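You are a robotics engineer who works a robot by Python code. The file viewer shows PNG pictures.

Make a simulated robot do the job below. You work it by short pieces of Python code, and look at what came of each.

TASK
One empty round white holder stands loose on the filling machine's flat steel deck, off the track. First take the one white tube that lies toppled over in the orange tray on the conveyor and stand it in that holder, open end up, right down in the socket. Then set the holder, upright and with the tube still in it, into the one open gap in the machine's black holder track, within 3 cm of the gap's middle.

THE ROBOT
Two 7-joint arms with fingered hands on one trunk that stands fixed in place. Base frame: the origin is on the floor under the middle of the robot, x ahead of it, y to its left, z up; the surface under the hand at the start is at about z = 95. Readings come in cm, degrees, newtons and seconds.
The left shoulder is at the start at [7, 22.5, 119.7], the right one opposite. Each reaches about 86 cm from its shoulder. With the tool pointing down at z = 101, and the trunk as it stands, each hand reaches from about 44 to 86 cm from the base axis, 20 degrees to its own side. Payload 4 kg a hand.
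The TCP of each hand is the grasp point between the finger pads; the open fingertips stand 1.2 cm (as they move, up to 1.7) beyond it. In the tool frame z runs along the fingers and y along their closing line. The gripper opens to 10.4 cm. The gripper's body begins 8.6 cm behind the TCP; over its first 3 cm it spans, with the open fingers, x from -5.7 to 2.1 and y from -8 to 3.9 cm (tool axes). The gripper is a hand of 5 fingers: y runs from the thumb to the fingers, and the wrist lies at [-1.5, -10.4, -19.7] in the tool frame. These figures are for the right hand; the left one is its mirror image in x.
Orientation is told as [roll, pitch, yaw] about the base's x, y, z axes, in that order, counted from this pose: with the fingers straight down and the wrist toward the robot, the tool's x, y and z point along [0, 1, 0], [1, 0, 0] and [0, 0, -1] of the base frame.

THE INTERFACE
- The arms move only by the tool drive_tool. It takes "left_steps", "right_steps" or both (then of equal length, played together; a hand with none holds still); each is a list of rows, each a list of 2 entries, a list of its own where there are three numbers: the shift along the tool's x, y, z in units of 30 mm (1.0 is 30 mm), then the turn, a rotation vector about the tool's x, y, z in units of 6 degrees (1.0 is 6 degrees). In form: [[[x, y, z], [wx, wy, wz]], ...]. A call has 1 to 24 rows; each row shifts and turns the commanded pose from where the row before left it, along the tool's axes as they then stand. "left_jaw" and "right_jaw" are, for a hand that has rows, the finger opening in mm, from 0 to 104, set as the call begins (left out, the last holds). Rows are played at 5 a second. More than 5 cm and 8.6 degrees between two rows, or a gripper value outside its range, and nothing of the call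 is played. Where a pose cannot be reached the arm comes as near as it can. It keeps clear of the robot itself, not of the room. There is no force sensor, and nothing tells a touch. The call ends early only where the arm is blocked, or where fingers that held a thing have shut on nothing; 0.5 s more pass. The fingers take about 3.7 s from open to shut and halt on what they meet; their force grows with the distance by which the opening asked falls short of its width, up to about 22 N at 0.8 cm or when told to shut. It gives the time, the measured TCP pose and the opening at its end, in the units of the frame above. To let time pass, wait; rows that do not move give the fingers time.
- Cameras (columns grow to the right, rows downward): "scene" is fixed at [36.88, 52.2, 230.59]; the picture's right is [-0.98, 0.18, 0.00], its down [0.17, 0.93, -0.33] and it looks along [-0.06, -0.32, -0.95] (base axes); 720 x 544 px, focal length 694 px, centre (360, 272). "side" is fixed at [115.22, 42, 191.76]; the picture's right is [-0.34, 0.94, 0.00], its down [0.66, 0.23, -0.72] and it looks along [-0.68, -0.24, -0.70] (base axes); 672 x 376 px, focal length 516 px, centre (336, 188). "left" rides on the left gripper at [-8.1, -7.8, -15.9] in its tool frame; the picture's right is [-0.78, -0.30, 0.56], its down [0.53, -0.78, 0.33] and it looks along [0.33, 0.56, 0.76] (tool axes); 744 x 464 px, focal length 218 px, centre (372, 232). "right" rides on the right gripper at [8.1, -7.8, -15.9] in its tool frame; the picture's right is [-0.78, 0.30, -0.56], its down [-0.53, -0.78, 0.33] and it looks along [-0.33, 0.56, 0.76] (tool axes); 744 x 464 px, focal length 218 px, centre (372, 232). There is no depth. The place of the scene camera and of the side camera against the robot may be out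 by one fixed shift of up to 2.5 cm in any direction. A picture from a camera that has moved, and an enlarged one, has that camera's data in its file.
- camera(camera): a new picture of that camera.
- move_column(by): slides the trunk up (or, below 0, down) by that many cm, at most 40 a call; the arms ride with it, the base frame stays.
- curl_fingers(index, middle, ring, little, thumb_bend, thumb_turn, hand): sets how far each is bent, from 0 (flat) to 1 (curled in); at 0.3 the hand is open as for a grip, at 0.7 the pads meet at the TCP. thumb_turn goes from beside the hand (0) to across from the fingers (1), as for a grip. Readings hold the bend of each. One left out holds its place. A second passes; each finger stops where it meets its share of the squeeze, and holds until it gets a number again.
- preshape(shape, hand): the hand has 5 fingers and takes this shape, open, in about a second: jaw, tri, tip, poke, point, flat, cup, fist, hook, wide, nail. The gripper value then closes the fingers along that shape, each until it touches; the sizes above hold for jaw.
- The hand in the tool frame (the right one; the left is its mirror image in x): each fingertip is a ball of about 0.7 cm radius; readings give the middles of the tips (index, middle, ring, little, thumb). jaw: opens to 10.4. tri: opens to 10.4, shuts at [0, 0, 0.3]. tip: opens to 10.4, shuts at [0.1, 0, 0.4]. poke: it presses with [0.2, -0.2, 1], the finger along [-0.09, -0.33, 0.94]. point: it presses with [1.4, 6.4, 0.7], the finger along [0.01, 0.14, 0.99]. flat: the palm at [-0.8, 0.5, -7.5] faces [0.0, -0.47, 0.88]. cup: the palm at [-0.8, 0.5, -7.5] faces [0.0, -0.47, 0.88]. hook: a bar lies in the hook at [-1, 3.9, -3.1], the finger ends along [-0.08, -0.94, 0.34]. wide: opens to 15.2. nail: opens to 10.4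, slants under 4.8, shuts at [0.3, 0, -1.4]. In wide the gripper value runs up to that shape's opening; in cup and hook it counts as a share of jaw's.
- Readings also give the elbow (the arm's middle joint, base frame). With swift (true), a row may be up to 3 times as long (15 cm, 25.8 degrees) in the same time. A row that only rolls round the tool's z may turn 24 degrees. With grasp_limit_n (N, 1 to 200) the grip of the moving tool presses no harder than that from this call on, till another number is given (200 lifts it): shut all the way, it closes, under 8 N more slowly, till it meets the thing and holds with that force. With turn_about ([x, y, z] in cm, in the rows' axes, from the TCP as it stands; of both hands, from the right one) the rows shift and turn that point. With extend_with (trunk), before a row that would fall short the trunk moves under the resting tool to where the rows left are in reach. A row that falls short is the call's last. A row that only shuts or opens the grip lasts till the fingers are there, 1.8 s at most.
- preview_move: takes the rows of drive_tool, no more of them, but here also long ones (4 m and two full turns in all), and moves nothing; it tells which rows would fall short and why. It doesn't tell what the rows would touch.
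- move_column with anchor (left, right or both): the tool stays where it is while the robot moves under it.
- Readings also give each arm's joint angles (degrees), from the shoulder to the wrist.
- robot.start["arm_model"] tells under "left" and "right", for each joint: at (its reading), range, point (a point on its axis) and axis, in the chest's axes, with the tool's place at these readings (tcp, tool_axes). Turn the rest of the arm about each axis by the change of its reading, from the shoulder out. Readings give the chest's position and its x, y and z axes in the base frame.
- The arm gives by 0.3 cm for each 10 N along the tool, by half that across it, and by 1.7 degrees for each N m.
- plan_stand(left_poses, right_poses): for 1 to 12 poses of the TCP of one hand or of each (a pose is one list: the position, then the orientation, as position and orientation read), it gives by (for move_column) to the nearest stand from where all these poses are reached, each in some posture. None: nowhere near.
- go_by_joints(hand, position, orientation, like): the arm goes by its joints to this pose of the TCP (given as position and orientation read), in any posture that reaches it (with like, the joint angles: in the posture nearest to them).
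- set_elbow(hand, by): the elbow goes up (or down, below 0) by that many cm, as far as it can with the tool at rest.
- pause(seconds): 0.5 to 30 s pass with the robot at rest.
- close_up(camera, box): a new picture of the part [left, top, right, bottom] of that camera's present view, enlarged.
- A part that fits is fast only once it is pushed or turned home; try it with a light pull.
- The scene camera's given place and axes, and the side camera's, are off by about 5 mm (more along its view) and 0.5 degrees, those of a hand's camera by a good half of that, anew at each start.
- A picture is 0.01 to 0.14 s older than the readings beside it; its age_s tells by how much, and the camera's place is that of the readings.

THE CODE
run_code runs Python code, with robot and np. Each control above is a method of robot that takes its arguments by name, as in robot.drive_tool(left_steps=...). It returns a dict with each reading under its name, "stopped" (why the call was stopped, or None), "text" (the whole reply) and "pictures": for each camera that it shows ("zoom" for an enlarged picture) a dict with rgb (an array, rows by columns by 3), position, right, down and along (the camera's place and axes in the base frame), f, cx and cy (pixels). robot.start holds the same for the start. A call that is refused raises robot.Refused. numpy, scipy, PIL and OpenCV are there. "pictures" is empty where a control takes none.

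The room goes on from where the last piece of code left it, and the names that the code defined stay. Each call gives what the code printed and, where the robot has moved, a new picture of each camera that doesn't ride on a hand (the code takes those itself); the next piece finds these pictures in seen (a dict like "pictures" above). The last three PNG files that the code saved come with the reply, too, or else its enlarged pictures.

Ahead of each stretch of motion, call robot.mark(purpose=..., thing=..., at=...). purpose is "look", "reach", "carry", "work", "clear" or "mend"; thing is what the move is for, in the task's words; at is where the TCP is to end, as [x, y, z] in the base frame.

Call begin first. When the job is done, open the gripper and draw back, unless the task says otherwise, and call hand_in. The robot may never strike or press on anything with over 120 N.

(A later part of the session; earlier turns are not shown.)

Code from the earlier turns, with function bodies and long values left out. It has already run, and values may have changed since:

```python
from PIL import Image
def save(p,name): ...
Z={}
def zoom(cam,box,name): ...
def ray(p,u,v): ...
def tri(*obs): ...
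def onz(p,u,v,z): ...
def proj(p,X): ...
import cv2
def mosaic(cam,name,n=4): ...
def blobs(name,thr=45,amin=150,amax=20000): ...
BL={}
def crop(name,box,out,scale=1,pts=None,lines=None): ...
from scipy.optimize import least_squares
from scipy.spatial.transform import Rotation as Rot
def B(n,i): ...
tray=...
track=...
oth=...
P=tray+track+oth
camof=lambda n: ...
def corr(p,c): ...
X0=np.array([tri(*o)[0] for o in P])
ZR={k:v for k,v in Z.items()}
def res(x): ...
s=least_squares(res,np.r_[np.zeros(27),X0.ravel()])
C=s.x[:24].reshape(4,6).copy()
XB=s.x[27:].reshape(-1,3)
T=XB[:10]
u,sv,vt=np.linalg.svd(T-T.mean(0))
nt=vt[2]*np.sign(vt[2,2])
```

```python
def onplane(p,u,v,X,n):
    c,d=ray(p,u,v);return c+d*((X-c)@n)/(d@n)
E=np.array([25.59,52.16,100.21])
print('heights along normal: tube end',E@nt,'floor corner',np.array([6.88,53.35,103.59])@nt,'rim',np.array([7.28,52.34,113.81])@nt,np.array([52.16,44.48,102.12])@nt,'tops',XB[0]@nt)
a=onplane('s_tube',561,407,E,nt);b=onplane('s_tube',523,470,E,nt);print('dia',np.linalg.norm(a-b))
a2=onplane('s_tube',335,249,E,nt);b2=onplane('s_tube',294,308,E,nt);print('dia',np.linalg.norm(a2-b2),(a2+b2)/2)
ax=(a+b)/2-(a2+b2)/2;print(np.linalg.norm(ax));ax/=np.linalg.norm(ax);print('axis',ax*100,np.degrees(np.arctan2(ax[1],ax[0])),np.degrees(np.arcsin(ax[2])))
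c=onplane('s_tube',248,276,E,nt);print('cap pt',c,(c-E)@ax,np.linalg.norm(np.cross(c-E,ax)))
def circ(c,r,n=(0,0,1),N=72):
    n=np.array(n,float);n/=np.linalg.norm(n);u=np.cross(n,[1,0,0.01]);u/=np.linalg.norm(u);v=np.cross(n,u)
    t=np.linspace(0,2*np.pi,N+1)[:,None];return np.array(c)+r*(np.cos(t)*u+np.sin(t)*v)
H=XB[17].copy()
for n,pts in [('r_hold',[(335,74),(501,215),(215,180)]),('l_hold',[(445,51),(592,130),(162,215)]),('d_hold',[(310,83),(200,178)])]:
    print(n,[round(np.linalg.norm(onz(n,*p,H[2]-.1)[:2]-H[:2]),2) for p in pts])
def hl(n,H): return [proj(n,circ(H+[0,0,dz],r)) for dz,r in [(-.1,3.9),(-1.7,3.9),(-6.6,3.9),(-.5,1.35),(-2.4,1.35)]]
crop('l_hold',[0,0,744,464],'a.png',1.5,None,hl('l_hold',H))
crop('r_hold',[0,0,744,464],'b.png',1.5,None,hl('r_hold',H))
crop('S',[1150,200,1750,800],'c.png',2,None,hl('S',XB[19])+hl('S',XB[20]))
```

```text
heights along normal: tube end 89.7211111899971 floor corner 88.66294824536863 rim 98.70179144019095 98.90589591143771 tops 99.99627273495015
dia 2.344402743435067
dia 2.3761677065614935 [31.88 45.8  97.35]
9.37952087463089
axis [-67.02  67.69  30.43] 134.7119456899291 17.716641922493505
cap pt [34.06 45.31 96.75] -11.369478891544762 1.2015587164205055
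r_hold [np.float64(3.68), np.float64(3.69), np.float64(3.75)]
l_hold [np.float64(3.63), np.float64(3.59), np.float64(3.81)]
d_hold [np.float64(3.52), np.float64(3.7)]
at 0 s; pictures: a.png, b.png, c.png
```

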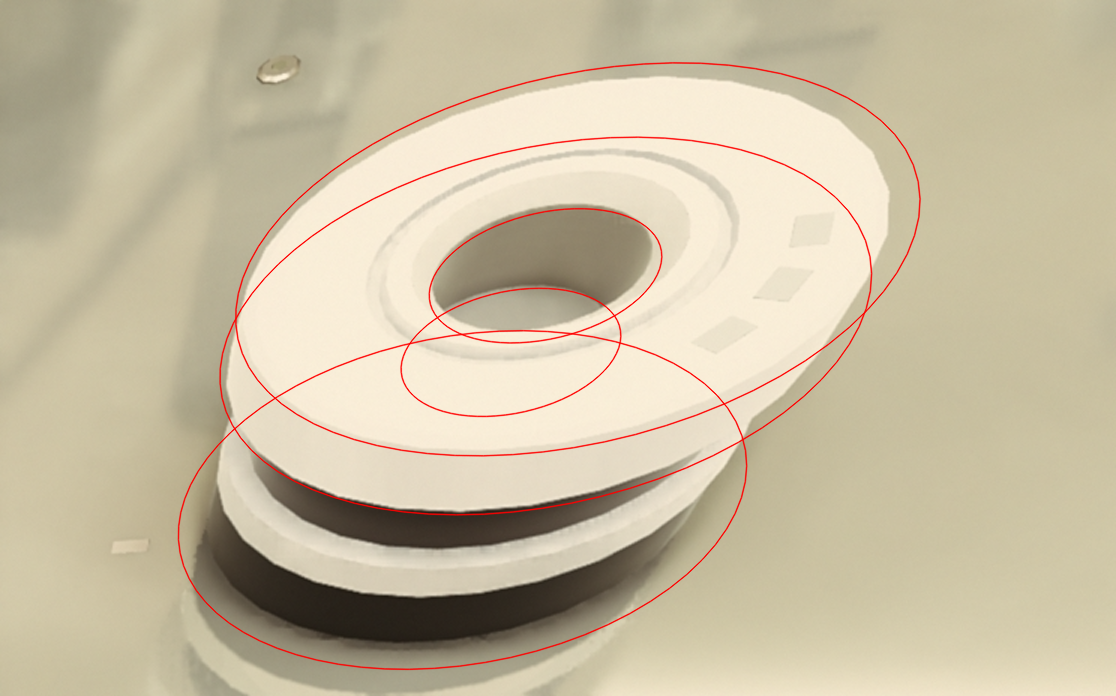

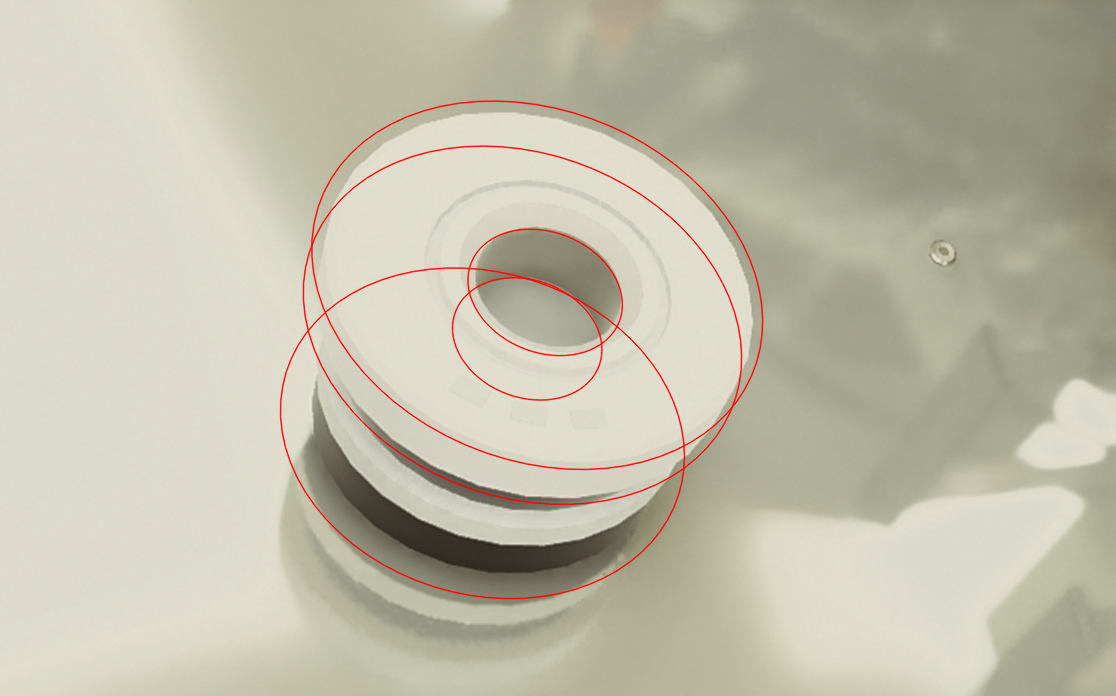

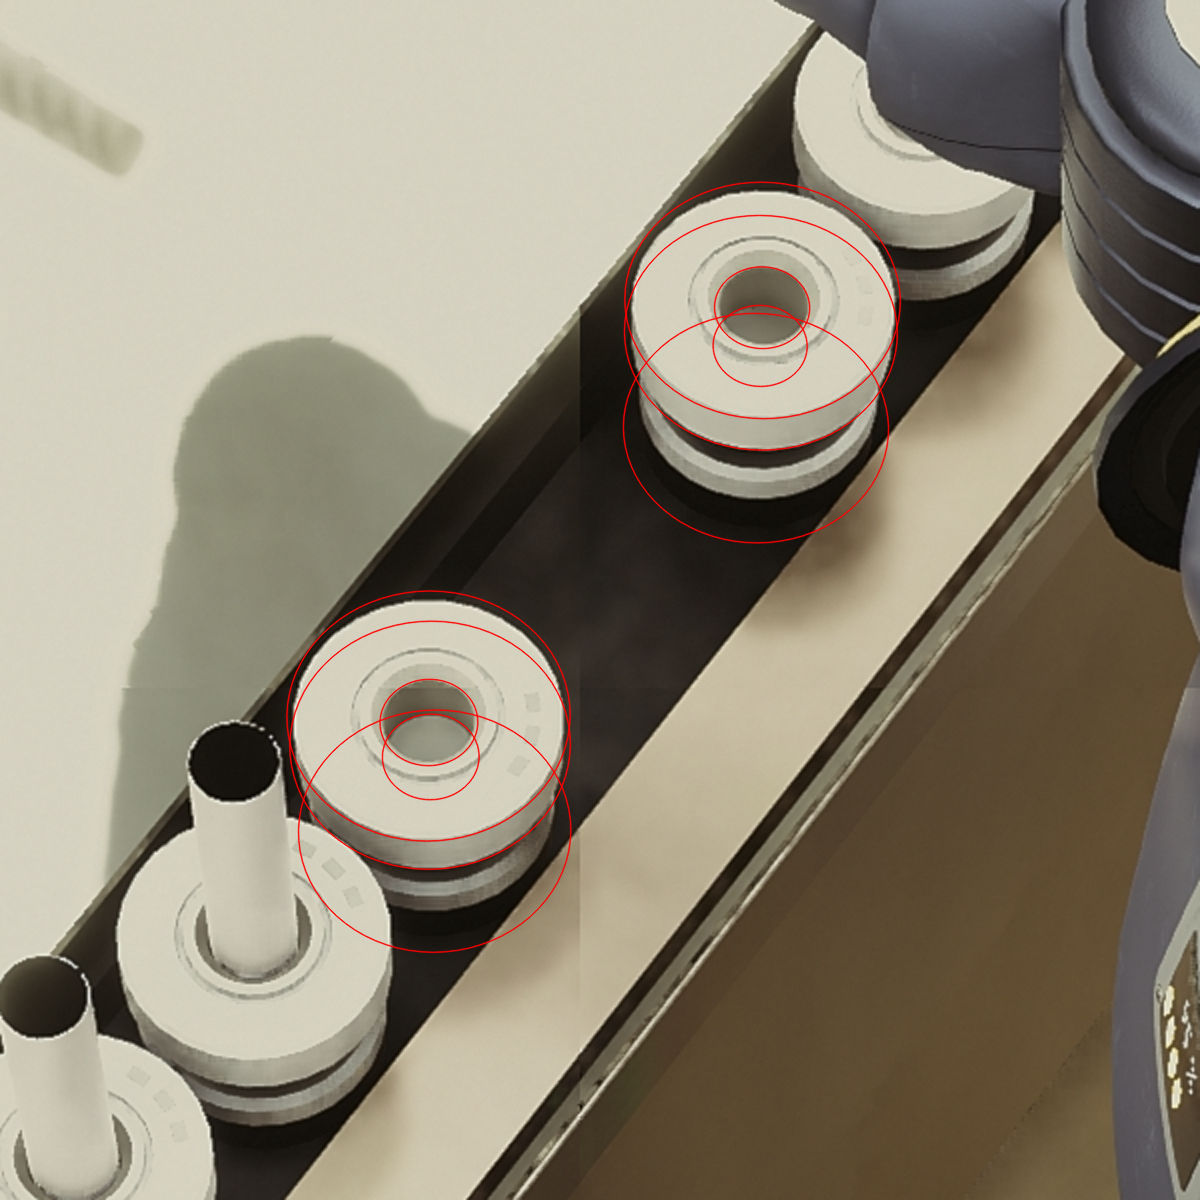

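```python
G=(XB[19]+XB[20])/2;print('gap',G)
ut=np.array([1,1,0])/2**.5; vt_=np.array([1,-1,0])/2**.5
def line2(*obs):
    A=[];b=[]
    for o in obs:
        c,d=ray(*o);c2=np.array([(c-G)@vt_,c[2]]);d2=np.array([d@vt_,d[2]]);d2/=np.linalg.norm(d2);n=np.array([-d2[1],d2[0]]);A.append(n);b.append(n@c2)
    x=np.linalg.lstsq(np.array(A),np.array(b),rcond=None)[0];return x,np.array(A)@x-b
print('deck edge',line2(('S',1150+470/2,200+432/2),('r_track',385,240),('L',1400+600/.7,300+389/.7),('d_gap',260,180)))
print('ledge inner',line2(('S',1150+700/2,200+683/2),('r_track',257,290),('L',1400+570/.7,300+547/.7),('d_gap',312,150)))
print('ledge outer',line2(('S',1150+800/2,200+795/2),('r_track',157,240),('L',1400+570/.7,300+607/.7),('d_gap',390,195)))
crop('S',[300,0,1500,1100],'a.png',1)
crop('D',[0,200,1000,1504],'b.png',0.9)
crop('R',[900,200,2000,1856],'c.png',0.7)
```

```text
gap [ 22.04 -30.77  95.03]
deck edge (array([ 3.98, 95.79]), array([ 0.03,  0.03, -0.04, -0.03]))
ledge inner (array([-3.48, 88.27]), array([-0.02,  0.52,  0.05, -0.55]))
ledge outer (array([-7.82, 89.34]), array([ 0.36,  0.11, -0.48,  0.02]))
at 0 s; pictures: a.png, b.png, c.png
```

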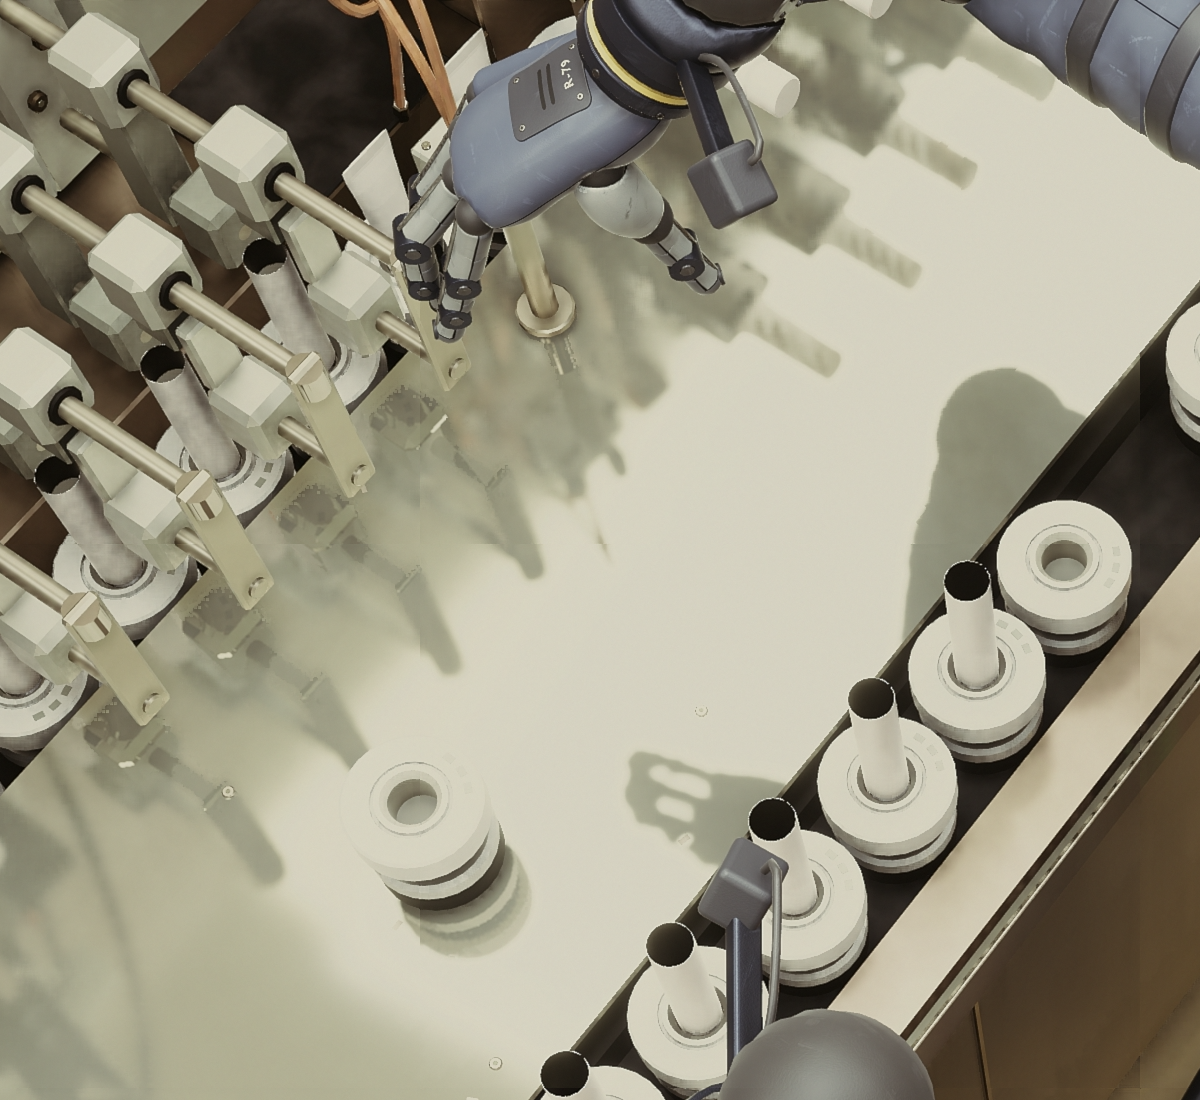

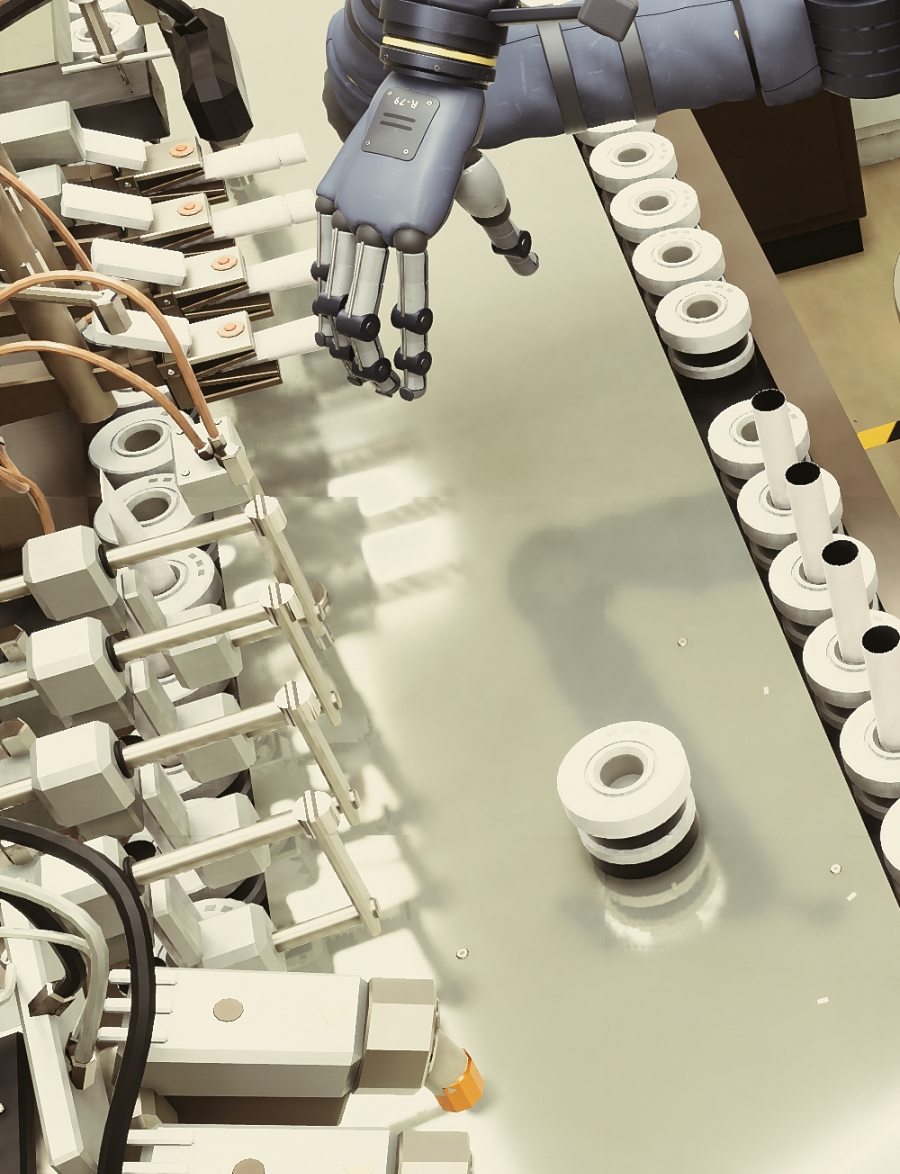

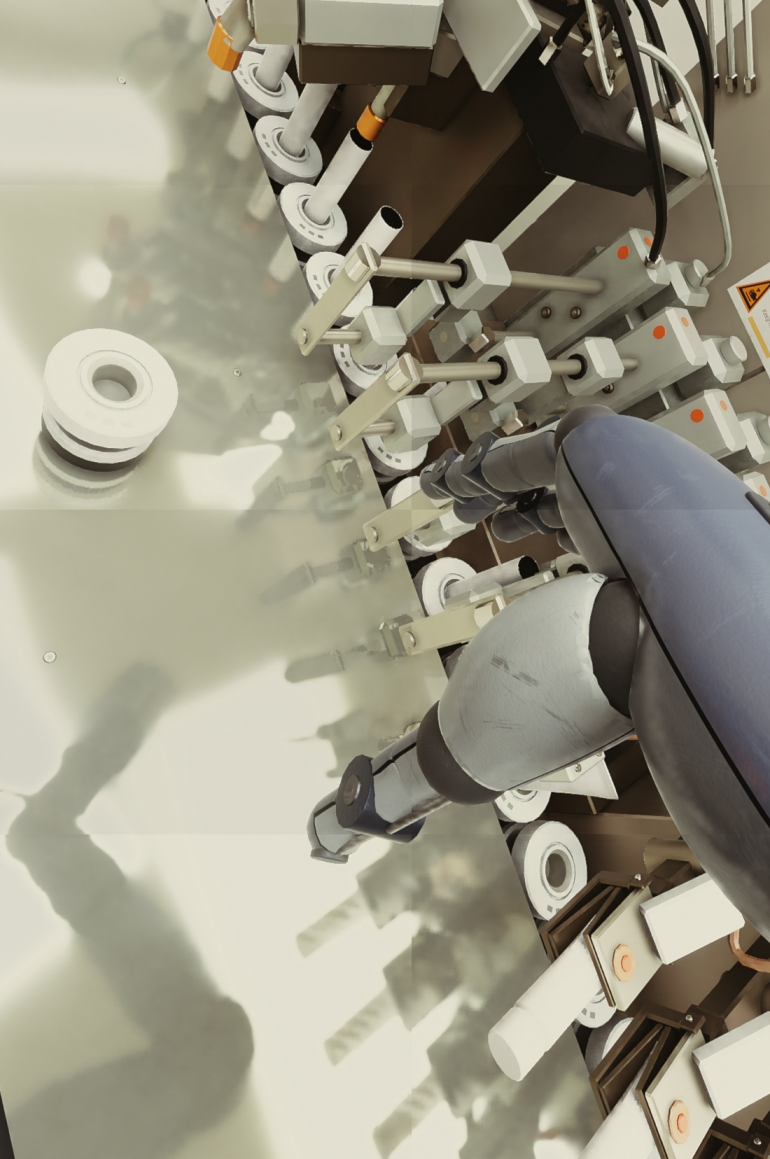

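```python
def rect(n,u0,u1,z=95.05,v0=-14,v1=10,ppc=40):
    U,V=np.meshgrid(np.arange(u0,u1,1/ppc),np.arange(v0,v1,1/ppc),indexing='ij')
    X=G[None,None]*[1,1,0]+U[...,None]*ut+V[...,None]*vt_+[0,0,z]
    q=proj(n,X)-.5
    im=cv2.remap(Z[n]['rgb'],q[...,0].astype(np.float32),q[...,1].astype(np.float32),cv2.INTER_LINEAR)
    im=(255*(im/255.)**.6).astype(np.uint8)
    for v in range(v0,v1):
        x=int((v-v0)*ppc);cv2.line(im,(x,0),(x,10),(255,0,0),1);cv2.putText(im,str(v),(x-6,22),0,.4,(255,0,0),1)
    return im
Image.fromarray(np.vstack([rect('S',-3,3),rect('D',0,6),rect('L',34,40),rect('R',17,23)])).save('a.png')
print('clamp tops',tri(('S',300+87,617),('D',316/.9,200+812/.9)),tri(('S',300+311,377),('D',282/.9,200+601/.9)))
print('nozzle',tri(('S',112/.55,521/.55),('D',460/.9,200+1088/.9)))
print('white rod',tri(('S',300+785,93),('R',900+505/.7,200+1055/.7)))
print('cam box R',tri(('S',300+733,185),('D',605/.9,200+13/.9)))
print('thumb R',tri(('S',300+706,280),('D',526/.9,200+262/.9),('R',900+328/.7,200+833/.7)))
```

```text
clamp tops (array([ 75.98, -21.25, 110.29]), [0.06, 0.06]) (array([ 64.26, -32.88, 110.29]), [0.04, 0.04])
nozzle (array([ 85.97,  -6.15, 108.3 ]), [0.12, 0.12])
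white rod (array([ 38.63, -48.7 , 106.55]), [0.11, 0.11])
cam box R (array([ 40.82, -18.87, 138.4 ]), [0.09, 0.09])
thumb R (array([ 43.34, -27.16, 121.25]), [0.11, 0.13, 0.13])
at 0 s; pictures: a.png
```

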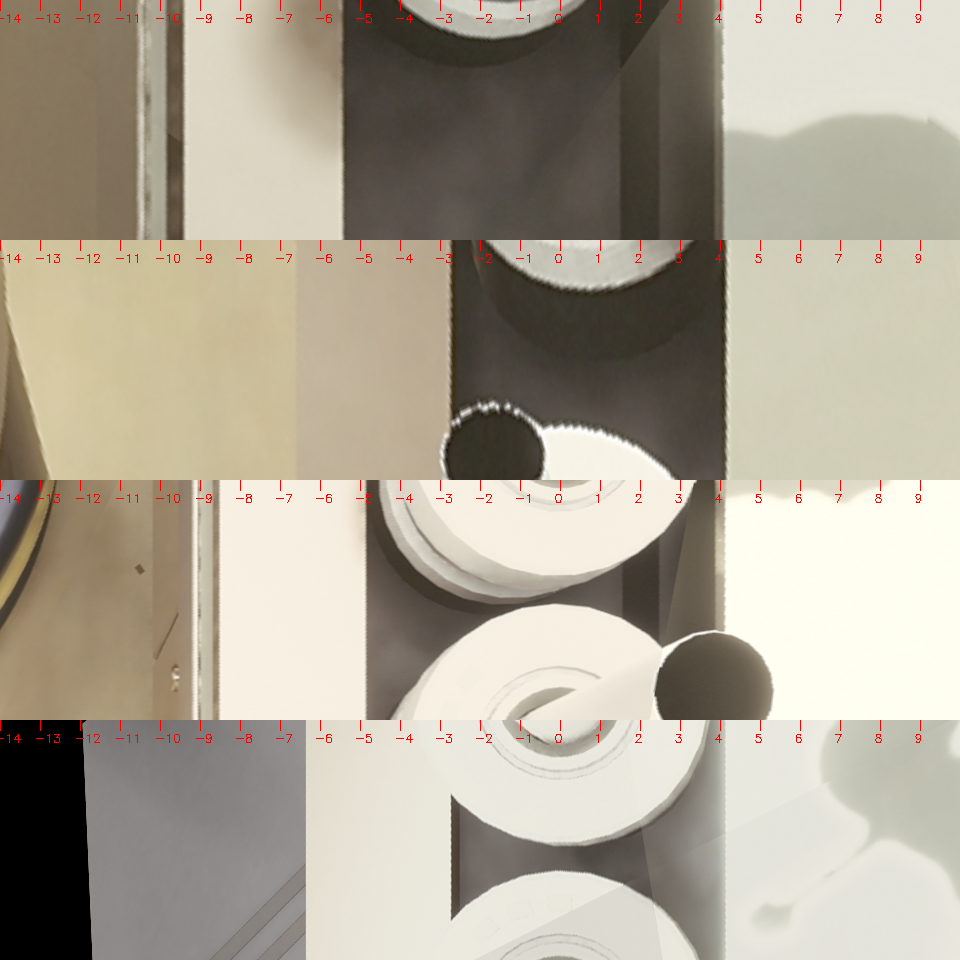

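```python
R0=np.array([[0,1,0],[1,0,0],[0,0,-1.]]).T
def R_of(o): return Rot.from_euler('xyz',o,degrees=True).as_matrix()@R0
def o_of(Rm): return Rot.from_matrix(Rm@R0.T).as_euler('xyz',degrees=True)
def rv(a,deg): a=np.array(a,float);return Rot.from_rotvec(a/np.linalg.norm(a)*np.radians(deg)).as_matrix()
def Rpose(psi,tilt,hand='left'):
    # tilt>0: index side up
    return rv([0,0,1],psi)@R0@rv([0,1,0],-tilt if hand=='left' else tilt)
print(Rpose(0,30)[:,0],Rpose(0,30,'right')[:,0])
AM=robot.start['arm_model']
def fk(h,q,cz):
    m=AM[h];Rm=np.eye(3);t=np.zeros(3);pts=[]
    for i in range(7):
        p=np.array(m['point'][i]);pts.append(Rm@p+t)
        Ri=rv(m['axis'][i],q[i]-m['at'][i]);t=t+Rm@(p-Ri@p);Rm=Rm@Ri
    o=np.array([.05,.08,cz])
    return Rm@np.array(m['tcp'])+t+o,Rm@np.array(m['tool_axes']).T,np.array(pts)+o
def ik(h,p,Rm,cz,q0,w=.01):
    rg=np.array(AM[h]['range']);q0=np.clip(q0,rg[:,0]+.01,rg[:,1]-.01)
    def f(q):
        a,b,_=fk(h,q,cz);return np.r_[a-p,Rot.from_matrix(b@Rm.T).as_rotvec()*30,w*(q-q0)]
    s=least_squares(f,q0,bounds=(rg[:,0],rg[:,1]));return s.x,np.linalg.norm(s.fun[:6])
from scipy.spatial.transform import Slerp
def follow(h,keys,cz,q,n=6):
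    for (p0,Ra),(p1,Rb) in zip(keys[:-1],keys[1:]):
        sl=Slerp([0,1],Rot.from_matrix([Ra,Rb]));em=0
        for t in np.linspace(0,1,n+1)[1:]:
            q,e=ik(h,np.array(p0)*(1-t)+np.array(p1)*t,sl(t).as_matrix(),cz,q);em=max(em,e)
        print(np.round(p1,1),q.round(0),round(em,2),'elbow',fk(h,q,cz)[2][3].round(0),'wrist',fk(h,q,cz)[2][5].round(0))
    return q
pS=np.array(robot.start['left_position']);Pg=E-3.3*ax
Rg=Rpose(-135.3,-7);print('tube in tool',Rg.T@ax)
keys=[(pS,R0),(pS,R0),(Pg+[0,0,12],Rg),(Pg,Rg),(Pg+[0,0,15],Rg),(H+[0,0,10],Rpose(-70,65)),(H+[0,0,6],Rpose(-70,65)),(H,Rpose(-80,25)),(G+[0,0,8],Rpose(-97,25)),(G,Rpose(-97,25))]
for cz in (130,135,140):
    print(cz);follow('left',keys,cz,np.array(AM['left']['at']))
print(robot.plan_stand(left_poses=[list(map(float,np.r_[p,o_of(Rm)])) for p,Rm in keys[2:]])['text'])
pR=np.array(robot.start['right_position'])
follow('right',[(pR,R0),(pR,R0),(H,Rpose(60,25,'right')),((H+G)/2,Rpose(120,25,'right')),(G,Rpose(185,25,'right'))],144,np.array(AM['right']['at']))
```

```text
[ 0.    0.87 -0.5 ] [0.   0.87 0.5 ]
tube in tool [-0.91  0.   -0.42]
130
[ 52.7  19.9 121.7] [  72.   44.  -45.  117.   57. -105.   53.] 0.01 elbow [ 31.  44. 124.] wrist [ 42.  21. 141.]
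[ 27.8  49.9 111.2] [  46.  102.  -53.   99.  128. -105. -137.] 0.03 elbow [  4.  55. 135.] wrist [ 35.  58. 131.]
[27.8 49.9 99.2] [  40.   96.  -65.   95.  122.  -90. -145.] 0.0 elbow [  6.  56. 132.] wrist [ 35.  58. 119.]
[ 27.8  49.9 114.2] [  47.  103.  -49.   98.  129. -110. -134.] 0.0 elbow [  4.  55. 135.] wrist [ 35.  58. 134.]
[ 63.1 -13.2 111.7] [ 80. -12. -64.   7. 129. -90. -26.] 7.59 elbow [ 39.  14. 125.] wrist [ 68.   6. 120.]
[ 63.1 -13.2 107.7] [ 76. -12. -65.   7. 128. -89. -29.] 8.16 elbow [ 38.  14. 123.] wrist [ 68.   6. 117.]
[ 63.1 -13.2 101.7] [ 79. -17. -75.   7. 114. -77. -55.] 7.76 elbow [ 38.  11. 125.] wrist [ 66.   0. 120.]
[ 22.  -30.8 103. ] [ 72. -20. -92.  78.  96. -53.   2.] 0.32 elbow [ 36.   9. 121.] wrist [ 33. -22. 120.]
[ 22.  -30.8  95. ] [ 64. -20. -98.  72.  94. -48.  -5.] 0.0 elbow [ 34.   9. 116.] wrist [ 33. -22. 112.]
135
[ 52.7  19.9 121.7] [  66.   46.  -48.  119.   53. -100.   54.] 0.01 elbow [ 29.  45. 127.] wrist [ 42.  21. 141.]
[ 27.8  49.9 111.2] [  45.  101.  -59.   98.  125.  -99. -141.] 0.03 elbow [  5.  55. 139.] wrist [ 35.  58. 131.]
[27.8 49.9 99.2] [  38.   92.  -69.   91.  120.  -84. -148.] 0.0 elbow [  8.  56. 135.] wrist [ 35.  58. 119.]
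[ 27.8  49.9 114.2] [  46.  102.  -56.   99.  127. -103. -138.] 0.0 elbow [  4.  55. 139.] wrist [ 35.  58. 134.]
[ 63.1 -13.2 111.7] [ 76. -12. -65.   7. 129. -88. -30.] 8.32 elbow [ 38.  14. 128.] wrist [ 68.   6. 121.]
[ 63.1 -13.2 107.7] [ 73. -11. -66.   7. 128. -86. -33.] 9.09 elbow [ 38.  14. 126.] wrist [ 67.   7. 118.]
[ 63.1 -13.2 101.7] [ 75. -17. -76.   7. 115. -73. -58.] 8.65 elbow [ 37.  11. 127.] wrist [ 65.   1. 120.]
[ 22.  -30.8 103. ] [ 67. -20. -96.  75.  95. -50.  -2.] 1.14 elbow [ 35.   9. 123.] wrist [ 33. -22. 120.]
[ 22.  -30.8  95. ] [  58.  -21. -101.   65.   95.  -46.  -12.] 0.0 elbow [ 32.   9. 119.] wrist [ 33. -22. 112.]
140
[ 52.7  19.9 121.7] [ 60.  48. -51. 121.  48. -94.  56.] 0.01 elbow [ 28.  46. 130.] wrist [ 42.  21. 141.]
[ 27.8  49.9 111.2] [  41.   98.  -63.   96.  123.  -92. -144.] 0.04 elbow [  6.  56. 143.] wrist [ 35.  58. 131.]
[27.8 49.9 99.2] [  34.   87.  -70.   86.  119.  -80. -151.] 0.0 elbow [ 10.  55. 137.] wrist [ 35.  58. 119.]
[ 27.8  49.9 114.2] [  42.  100.  -60.   98.  124.  -96. -142.] 0.0 elbow [  5.  55. 144.] wrist [ 35.  58. 134.]
[ 63.1 -13.2 111.7] [ 72. -11. -66.   7. 128. -85. -34.] 9.31 elbow [ 38.  14. 131.] wrist [ 67.   7. 122.]
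[ 63.1 -13.2 107.7] [ 69. -11. -67.   7. 128. -83. -36.] 10.28 elbow [ 37.  14. 129.] wrist [ 66.   7. 119.]
[ 63.1 -13.2 101.7] [ 71. -16. -76.   7. 114. -69. -61.] 9.79 elbow [ 37.  11. 130.] wrist [ 64.   1. 121.]
[ 22.  -30.8 103. ] [ 61. -21. -99.  69.  93. -48.  -8.] 2.26 elbow [ 33.   9. 125.] wrist [ 33. -22. 120.]
[ 22.  -30.8  95. ] [  51.  -23. -101.   57.   94.  -46.  -21.] 0.0 elbow [ 30.   8. 121.] wrist [ 33. -22. 112.]
by: None
[ 49.3 -26.8 121.3] [  52.   66.  -52.  126. -130.   78. -125.] 0.02 elbow [ 19. -52. 136.] wrist [ 39. -28. 141.]
[ 63.1 -13.2 101.7] [  80.   34. -115.   83.  -90.   22. -172.] 14.11 elbow [ 35. -39. 138.] wrist [ 53. -20. 122.]
[ 42.6 -22.   98.4] [  56.   13. -147.    2. -164. -105. -122.] 16.5 elbow [ 33. -29. 124.] wrist [ 58. -36. 108.]
[ 22.  -30.8  95. ] [  34.   23. -147.    2. -164.  -96. -172.] 42.31 elbow [ 23. -34. 117.] wrist [ 39. -47.  94.]
at 0 s; pictures: scene, side
```

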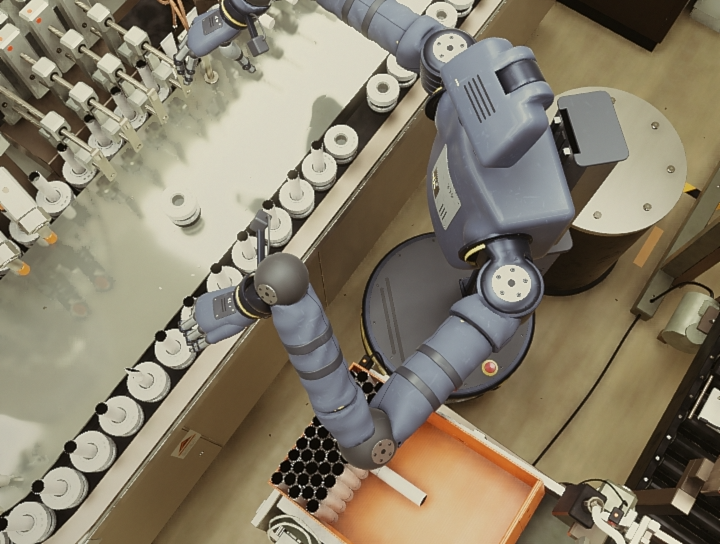

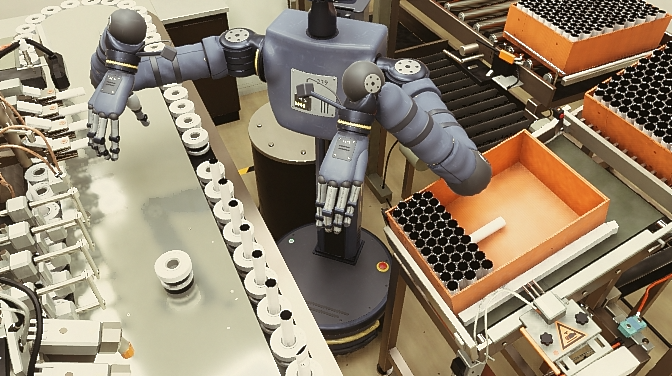

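```python
for psi in (-25,-10):
  keys=[(pS,R0),(pS,R0),(Pg+[0,0,12],Rg),(Pg,Rg),(Pg+[0,0,15],Rg),(H+[0,0,10],Rpose(psi,65)),(H+[0,0,6],Rpose(psi,65)),(H,Rpose(psi,25)),(G+[0,0,8],Rpose(-100,25)),(G,Rpose(-100,25))]
  for cz in (128,134):
    print(psi,cz);follow('left',keys,cz,np.array(AM['left']['at']))
  print(robot.plan_stand(left_poses=[list(map(float,np.r_[p,o_of(Rm)])) for p,Rm in keys[2:]])['text'])
for psi in (8,-98,-172):
  for cz in (134,144):
    print('right',psi,cz)
    kk=[(pR,R0),(pR,R0),(H,Rpose(max(psi,-30),25,'right')),((H+G)/2,Rpose(max(psi,-100),25,'right')),(G+[0,0,8],Rpose(psi,25,'right')),(G,Rpose(psi,25,'right'))]
    follow('right',kk,cz,np.array(AM['right']['at']))
  print(robot.plan_stand(right_poses=[list(map(float,np.r_[p,o_of(Rm)])) for p,Rm in kk[2:]])['text'])
```

```text
-25 128
[ 52.7  19.9 121.7] [  75.   43.  -45.  115.   59. -108.   52.] 0.01 elbow [ 32.  44. 123.] wrist [ 42.  21. 141.]
[ 27.8  49.9 111.2] [  46.  103.  -50.   98.  129. -108. -135.] 0.04 elbow [  4.  55. 133.] wrist [ 35.  58. 131.]
[27.8 49.9 99.2] [  39.   98.  -62.   96.  123.  -92. -144.] 0.0 elbow [  6.  56. 131.] wrist [ 35.  58. 119.]
[ 27.8  49.9 114.2] [  47.  103.  -45.   98.  131. -113. -133.] 0.0 elbow [  4.  55. 133.] wrist [ 35.  58. 134.]
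[ 63.1 -13.2 111.7] [ 72.  14. -73.  61. 122. -37.  17.] 0.02 elbow [ 38.  29. 118.] wrist [ 61.   8. 119.]
[ 63.1 -13.2 107.7] [ 68.  12. -72.  58. 122. -37.  11.] 0.0 elbow [ 37.  28. 116.] wrist [ 61.   8. 115.]
[ 63.1 -13.2 101.7] [  87.    7. -103.   65.   88.  -34.   44.] 0.01 elbow [ 40.  25. 126.] wrist [ 58.   0. 119.]
[ 22.  -30.8 103. ] [ 79. -21. -94.  77. 106. -51.  -2.] 0.01 elbow [ 36.   9. 122.] wrist [ 33. -22. 120.]
[ 22.  -30.8  95. ] [  70.  -22. -101.   72.  104.  -47.   -9.] 0.0 elbow [ 35.   8. 117.] wrist [ 33. -22. 112.]
-25 134
[ 52.7  19.9 121.7] [  67.   46.  -47.  119.   54. -101.   54.] 0.01 elbow [ 30.  45. 126.] wrist [ 42.  21. 141.]
[ 27.8  49.9 111.2] [  45.  101.  -58.   98.  126. -100. -140.] 0.03 elbow [  4.  55. 138.] wrist [ 35.  58. 131.]
[27.8 49.9 99.2] [  38.   93.  -68.   92.  121.  -85. -147.] 0.0 elbow [  8.  56. 134.] wrist [ 35.  58. 119.]
[ 27.8  49.9 114.2] [  46.  102.  -55.   99.  127. -104. -138.] 0.0 elbow [  4.  55. 139.] wrist [ 35.  58. 134.]
[ 63.1 -13.2 111.7] [ 68.  12. -76.  56. 129. -35.   5.] 0.01 elbow [ 37.  27. 122.] wrist [ 61.   8. 119.]
[ 63.1 -13.2 107.7] [ 64.   9. -74.  51. 130. -37.  -2.] 0.0 elbow [ 37.  26. 120.] wrist [ 61.   8. 115.]
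[ 63.1 -13.2 101.7] [  86.    3. -114.   60.   97.  -24.   41.] 0.02 elbow [ 40.  23. 131.] wrist [ 58.   0. 119.]
[ 22.  -30.8 103. ] [  75.  -22. -102.   73.  109.  -45.   -8.] 0.01 elbow [ 36.   8. 126.] wrist [ 33. -22. 120.]
[ 22.  -30.8  95. ] [  63.  -23. -105.   64.  104.  -45.  -17.] 0.01 elbow [ 33.   8. 120.] wrist [ 33. -22. 112.]
by: None
-10 128
[ 52.7  19.9 121.7] [  75.   43.  -45.  115.   59. -108.   52.] 0.01 elbow [ 32.  44. 123.] wrist [ 42.  21. 141.]
[ 27.8  49.9 111.2] [  46.  103.  -50.   98.  129. -108. -135.] 0.04 elbow [  4.  55. 133.] wrist [ 35.  58. 131.]
[27.8 49.9 99.2] [  39.   98.  -62.   96.  123.  -92. -144.] 0.0 elbow [  6.  56. 131.] wrist [ 35.  58. 119.]
[ 27.8  49.9 114.2] [  47.  103.  -45.   98.  131. -113. -133.] 0.0 elbow [  4.  55. 133.] wrist [ 35.  58. 134.]
[ 63.1 -13.2 111.7] [  91.   18. -109.   78.  135.   -3.   34.] 0.06 elbow [ 39.  31. 128.] wrist [ 56.   7. 119.]
[ 63.1 -13.2 107.7] [  84.   18. -105.   75.  132.   -3.   30.] 0.0 elbow [ 39.  31. 124.] wrist [ 56.   7. 115.]
[ 63.1 -13.2 101.7] [ 112.  -10. -147.   72.   94.   -8.   94.] 0.56 elbow [ 38.  16. 138.] wrist [ 55.  -2. 119.]
[ 22.  -30.8 103. ] [  86.  -22. -100.   77.  117.  -45.   -6.] 0.07 elbow [ 37.   8. 125.] wrist [ 33. -22. 120.]
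[ 22.  -30.8  95. ] [  75.  -23. -106.   72.  112.  -42.  -11.] 0.0 elbow [ 35.   8. 120.] wrist [ 33. -22. 112.]
-10 134
[ 52.7  19.9 121.7] [  67.   46.  -47.  119.   54. -101.   54.] 0.01 elbow [ 30.  45. 126.] wrist [ 42.  21. 141.]
[ 27.8  49.9 111.2] [  45.  101.  -58.   98.  126. -100. -140.] 0.03 elbow [  4.  55. 138.] wrist [ 35.  58. 131.]
[27.8 49.9 99.2] [  38.   93.  -68.   92.  121.  -85. -147.] 0.0 elbow [  8.  56. 134.] wrist [ 35.  58. 119.]
[ 27.8  49.9 114.2] [  46.  102.  -55.   99.  127. -104. -138.] 0.0 elbow [  4.  55. 139.] wrist [ 35.  58. 134.]
[ 63.1 -13.2 111.7] [  81.   18. -104.   73.  143.   -3.   16.] 0.04 elbow [ 39.  31. 128.] wrist [ 56.   7. 119.]
[ 63.1 -13.2 107.7] [ 73.  16. -98.  69. 140.  -5.  12.] 0.0 elbow [ 38.  30. 124.] wrist [ 56.   7. 115.]
[ 63.1 -13.2 101.7] [  97.   -4. -133.   67.   71.  -18.   98.] 1.23 elbow [ 40.  19. 136.] wrist [ 55.  -2. 119.]
[ 22.  -30.8 103. ] [  80.  -23. -106.   74.  -63.   41.  169.] 0.15 elbow [ 36.   8. 128.] wrist [ 33. -22. 120.]
[ 22.  -30.8  95. ] [  63.  -23. -105.   64.  -76.   45.  163.] 0.01 elbow [ 33.   8. 120.] wrist [ 33. -22. 112.]
by: None
right 8 134
[ 49.3 -26.8 121.3] [  63.   63.  -44.  125. -118.   93. -129.] 0.01 elbow [ 22. -51. 128.] wrist [ 39. -28. 141.]
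[ 63.1 -13.2 101.7] [  48.   37.  -51.   86. -122.   53. -144.] 0.01 elbow [ 28. -41. 117.] wrist [ 54. -24. 119.]
[ 42.6 -22.   98.4] [  17.   73.  -47.  123. -131.   34. -126.] 0.01 elbow [ 12. -53. 124.] wrist [ 34. -33. 116.]
[ 22.  -30.8 103. ] [  46.  120. -104.  142. -164.   -2. -105.] 0.07 elbow [ -4. -52. 144.] wrist [ 13. -42. 120.]
[ 22.  -30.8  95. ] [  75.  112. -138.  132. -164.    1. -115.] 0.01 elbow [ -4. -54. 135.] wrist [ 13. -42. 112.]
right 8 144
[ 49.3 -26.8 121.3] [  52.   66.  -52.  126. -130.   78. -125.] 0.02 elbow [ 19. -52. 136.] wrist [ 39. -28. 141.]
[ 63.1 -13.2 101.7] [  44.   34.  -58.   75. -121.   39. -150.] 0.01 elbow [ 27. -39. 124.] wrist [ 54. -24. 119.]
[ 42.6 -22.   98.4] [  12.   63.  -51.  109. -139.   25. -130.] 0.01 elbow [ 12. -51. 128.] wrist [ 34. -33. 116.]
[ 22.  -30.8 103. ] [ -66.   49.   21.  131. -119.   29. -172.] 3.09 elbow [-12. -48. 134.] wrist [ 15. -39. 120.]
[ 22.  -30.8  95. ] [ -62.   69.   -3.  115. -115.   -2. -170.] 2.79 elbow [ -3. -53. 137.] wrist [ 13. -42. 112.]
by: -20.0
right -98 134
[ 49.3 -26.8 121.3] [  63.   63.  -44.  125. -118.   93. -129.] 0.01 elbow [ 22. -51. 128.] wrist [ 39. -28. 141.]
[ 63.1 -13.2 101.7] [  45.   32.  -54.   98. -160.   73.  -90.] 0.0 elbow [ 28. -39. 114.] wrist [ 49. -16. 119.]
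[ 42.6 -22.   98.4] [  73.   35. -109.  121. -132.  115.   17.] 0.05 elbow [ 34. -40. 125.] wrist [ 34. -10. 116.]
[ 22.  -30.8 103. ] [  77.   28. -143.  144. -125.  115.   62.] 6.89 elbow [ 36. -37. 126.] wrist [ 17. -15. 114.]
[ 22.  -30.8  95. ] [  69.   39. -147.  144. -148.  115.   55.] 5.91 elbow [ 31. -42. 123.] wrist [ 14. -19. 112.]
right -98 144
[ 49.3 -26.8 121.3] [  52.   66.  -52.  126. -130.   78. -125.] 0.02 elbow [ 19. -52. 136.] wrist [ 39. -28. 141.]
[ 63.1 -13.2 101.7] [  48.   33.  -72.   86. -164.   57.  -76.] 0.06 elbow [ 29. -39. 125.] wrist [ 49. -16. 119.]
[ 42.6 -22.   98.4] [  45.   34.  -92.  107. -158.  114.    3.] 0.06 elbow [ 27. -39. 124.] wrist [ 34. -10. 116.]
[ 22.  -30.8 103. ] [  64.   42. -143.  142. -153.  115.   50.] 0.02 elbow [ 29. -44. 132.] wrist [ 14. -19. 120.]
[ 22.  -30.8  95. ] [  56.   38. -143.  126. -156.  106.   50.] 0.0 elbow [ 29. -42. 128.] wrist [ 14. -19. 112.]
by: -30.0
right -172 134
[ 49.3 -26.8 121.3] [  63.   63.  -44.  125. -118.   93. -129.] 0.01 elbow [ 22. -51. 128.] wrist [ 39. -28. 141.]
[ 63.1 -13.2 101.7] [  45.   32.  -54.   98. -160.   73.  -90.] 0.0 elbow [ 28. -39. 114.] wrist [ 49. -16. 119.]
[ 42.6 -22.   98.4] [  74.   34. -109.  120. -130.  115.   19.] 0.05 elbow [ 34. -40. 125.] wrist [ 35. -10. 116.]
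[ 22.  -30.8 103. ] [  75.   57. -107.  136.  -86.  107.   85.] 0.01 elbow [ 26. -49. 129.] wrist [ 31. -20. 120.]
[ 22.  -30.8  95. ] [  67.   53. -112.  126.  -97.  100.   81.] 0.0 elbow [ 26. -48. 125.] wrist [ 31. -20. 112.]
right -172 144
[ 49.3 -26.8 121.3] [  52.   66.  -52.  126. -130.   78. -125.] 0.02 elbow [ 19. -52. 136.] wrist [ 39. -28. 141.]
[ 63.1 -13.2 101.7] [  48.   33.  -72.   86. -164.   57.  -76.] 0.06 elbow [ 29. -39. 125.] wrist [ 49. -16. 119.]
[ 42.6 -22.   98.4] [  45.   34.  -90.  106. -157.  115.    4.] 0.06 elbow [ 27. -39. 124.] wrist [ 35. -10. 116.]
[ 22.  -30.8 103. ] [  49.   54.  -95.  123. -105.  108.   78.] 0.03 elbow [ 23. -48. 130.] wrist [ 31. -20. 120.]
[ 22.  -30.8  95. ] [  44.   49.  -98.  110. -112.  100.   72.] 0.0 elbow [ 23. -46. 127.] wrist [ 31. -20. 112.]
by: 0.0
at 0 s; pictures: scene, side
```

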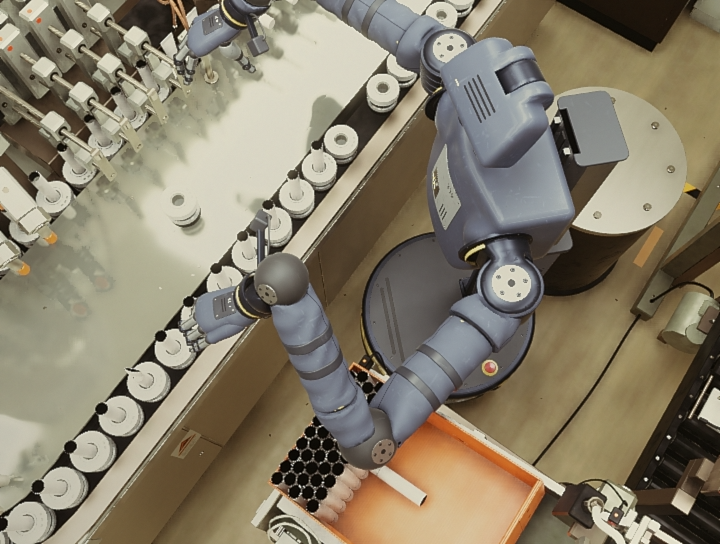

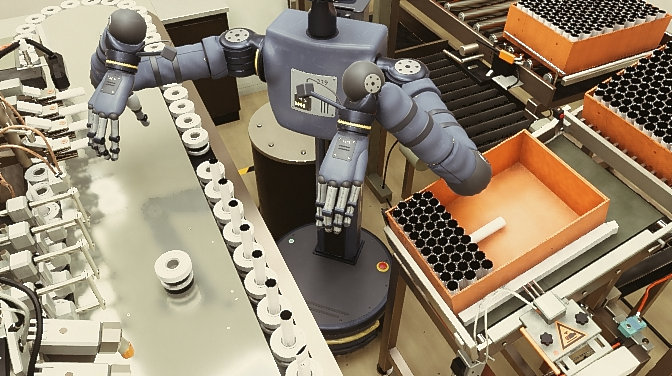

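```python
from scipy.interpolate import PchipInterpolator
ST=dict(robot.start)
def pose(h): return np.array(ST[h+'_position'],float),R_of(ST[h+'_orientation'])
CMD={h:pose(h) for h in('left','right')}
def rows_of(seq):
    out=[]
    for (p0,Ra),(p1,Rb) in zip(seq[:-1],seq[1:]):
        out.append([(Ra.T@(np.array(p1,float)-p0)/3).tolist(),(np.degrees(Rot.from_matrix(Ra.T@Rb).as_rotvec())/6).tolist()])
    return out
def prev(h,keys,dz=0):
    seq=[CMD[h]]+[(np.array(p,float)-[0,0,dz],Rm) for p,Rm in keys]
    r=robot.preview_move(**{h+'_steps':rows_of(seq)});print(r['text']);return r
for p,Rm in keys[2:]:
    print(np.round(p,1),robot.plan_stand(left_poses=[list(map(float,np.r_[p,o_of(Rm)]))])['text'])
for dz in (0,12,20):
    print('LEFT',dz)
    prev('left',[(pS,R0),((pS+Pg+[0,0,12])/2+[6,6,0],Rpose(-60,0)),(Pg+[0,0,10],Rg),(Pg,Rg),(Pg+[0,0,15],Rg),([48,30,120],Rpose(-70,30)),(H+[0,0,10],Rpose(-25,65)),(H+[0,0,6],Rpose(-25,65))],dz)
for dz in (12,20):
    print('RIGHT',dz)
    prev('right',[(H+[0,0,12],Rpose(-25,25,'right')),(H,Rpose(-25,25,'right')),([45,-24,103],Rpose(-60,25,'right')),([32,-30,103],Rpose(-120,25,'right')),(G+[0,0,8],Rpose(-172,25,'right')),(G,Rpose(-172,25,'right'))],dz)
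```

```text
[ 27.8  49.9 111.2] by: 0.0
[27.8 49.9 99.2] by: 0.0
[ 27.8  49.9 114.2] by: 0.0
[ 63.1 -13.2 111.7] by: 0.0
[ 63.1 -13.2 107.7] by: 0.0
[ 63.1 -13.2 101.7] by: 0.0
[ 22.  -30.8 103. ] by: 0.0
[ 22.  -30.8  95. ] by: -10.0
LEFT 0
left hand would fall short: row 7, 8 (row 7: joint 1, 5 at its end (1 is at the shoulder); short by 26.6 cm and 32.0 degrees; another posture of the arm reaches the last pose; with extend_with the robot looks for a place from which the rows are in reach)
left fingertips at the last pose, as now bent (base frame): [[68.1, -16.2, 108.1], [68.4, -15.7, 106.5], [69.0, -14.7, 105.2], [69.7, -12.5, 104.6], [57.6, -10.9, 107.6]]
LEFT 12
every row is in reach
left fingertips at the last pose, as now bent (base frame): [[68.1, -16.2, 96.1], [68.4, -15.7, 94.5], [69.0, -14.7, 93.2], [69.7, -12.5, 92.6], [57.6, -10.9, 95.6]]
LEFT 20
every row is in reach
left fingertips at the last pose, as now bent (base frame): [[68.1, -16.2, 88.1], [68.4, -15.7, 86.5], [69.0, -14.7, 85.2], [69.7, -12.5, 84.6], [57.6, -10.9, 87.6]]
RIGHT 12
every row is in reach
right fingertips at the last pose, as now bent (base frame): [[16.4, -32.2, 83.1], [16.1, -30.7, 82.2], [15.9, -29.0, 81.9], [15.8, -26.9, 83.0], [27.9, -30.0, 82.9]]
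RIGHT 20
every row is in reach
right fingertips at the last pose, as now bent (base frame): [[16.4, -32.2, 75.1], [16.1, -30.7, 74.2], [15.9, -29.0, 73.9], [15.8, -26.9, 75.0], [27.9, -30.0, 74.9]]
at 0 s; pictures: scene, side
```

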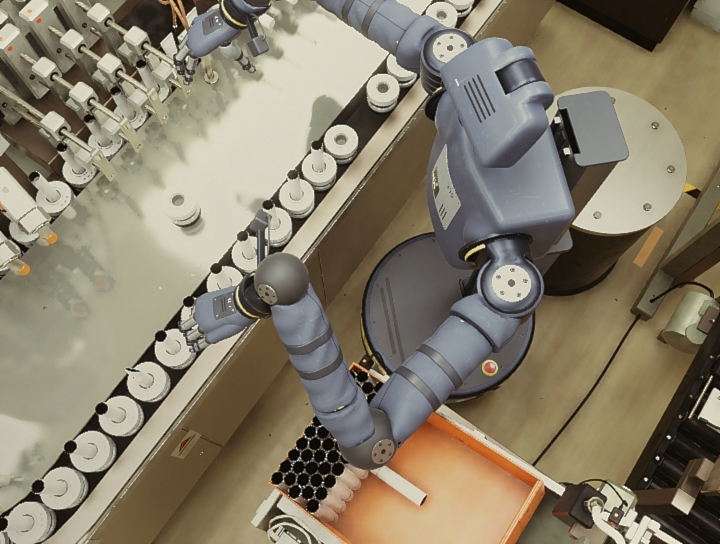

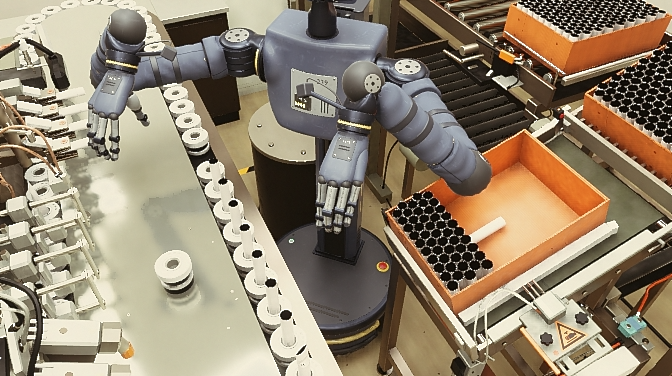

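```python
def upd(r,show=True):
    ST.update({k:v for k,v in r.items() if k!='pictures'})
    if show: print(r['text'])
    return r
fl=lambda a:[round(float(x),2) for x in a]
robot.mark(purpose='reach',thing='toppled white tube',at=fl(Pg))
upd(robot.move_column(by=16,anchor='both'),False);print(ST['stopped'])
upd(robot.preshape(shape='tri',hand='left'))
p=robot.camera(camera='left')['pictures']['left'];save(p,'a.png')
p=robot.close_up(camera='side',box=[270,110,410,250])['pictures']['zoom'];save(p,'b.png')
```

```text
None
time: 3.7
left_position: [52.79, 19.95, 121.5]
left_orientation: [0.0, 0.1, 0.1]
left_grip_width: 10.2
left_shape: tri
left_bend: [0.31, 0.3, 0.92, 0.92, 0.3, 0.97]
left_fingertips: [[-0.89, 5.73, 0.3], [0.95, 5.9, 0.46], [2.47, -0.71, -5.04], [3.6, -0.92, -5.51], [0.04, -5.85, 0.24]]
left_joint angles: [65.0, 46.5, -47.8, 119.6, 52.1, -99.3, 54.3]
left_elbow: [29.27, 45.45, 126.59]
right_position: [49.32, -26.77, 121.32]
right_orientation: [-0.1, 0.0, 0.0]
right_grip_width: 10.36
right_shape: jaw
right_bend: [0.3, 0.3, 0.3, 0.3, 0.3, 0.97]
right_fingertips: [[0.54, 5.79, 0.35], [-1.06, 5.95, 0.38], [-2.84, 5.94, 0.01], [-4.29, 5.7, -1.78], [0.02, -5.85, 0.2]]
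right_joint angles: [60.5, 62.7, -43.6, 125.5, -120.1, 91.2, -129.3]
right_elbow: [21.76, -51.41, 128.56]
trunk travel left (down, up): [-85.2, 8.8]
chest position: [-0.1, 0.05, 135.44]
chest axes: [[1.0, 0.0, -0.0001], [0.0, 1.0, 0.0], [0.0001, 0.0, 1.0]]
at 4 s; pictures: scene, side, a.png, b.png
```

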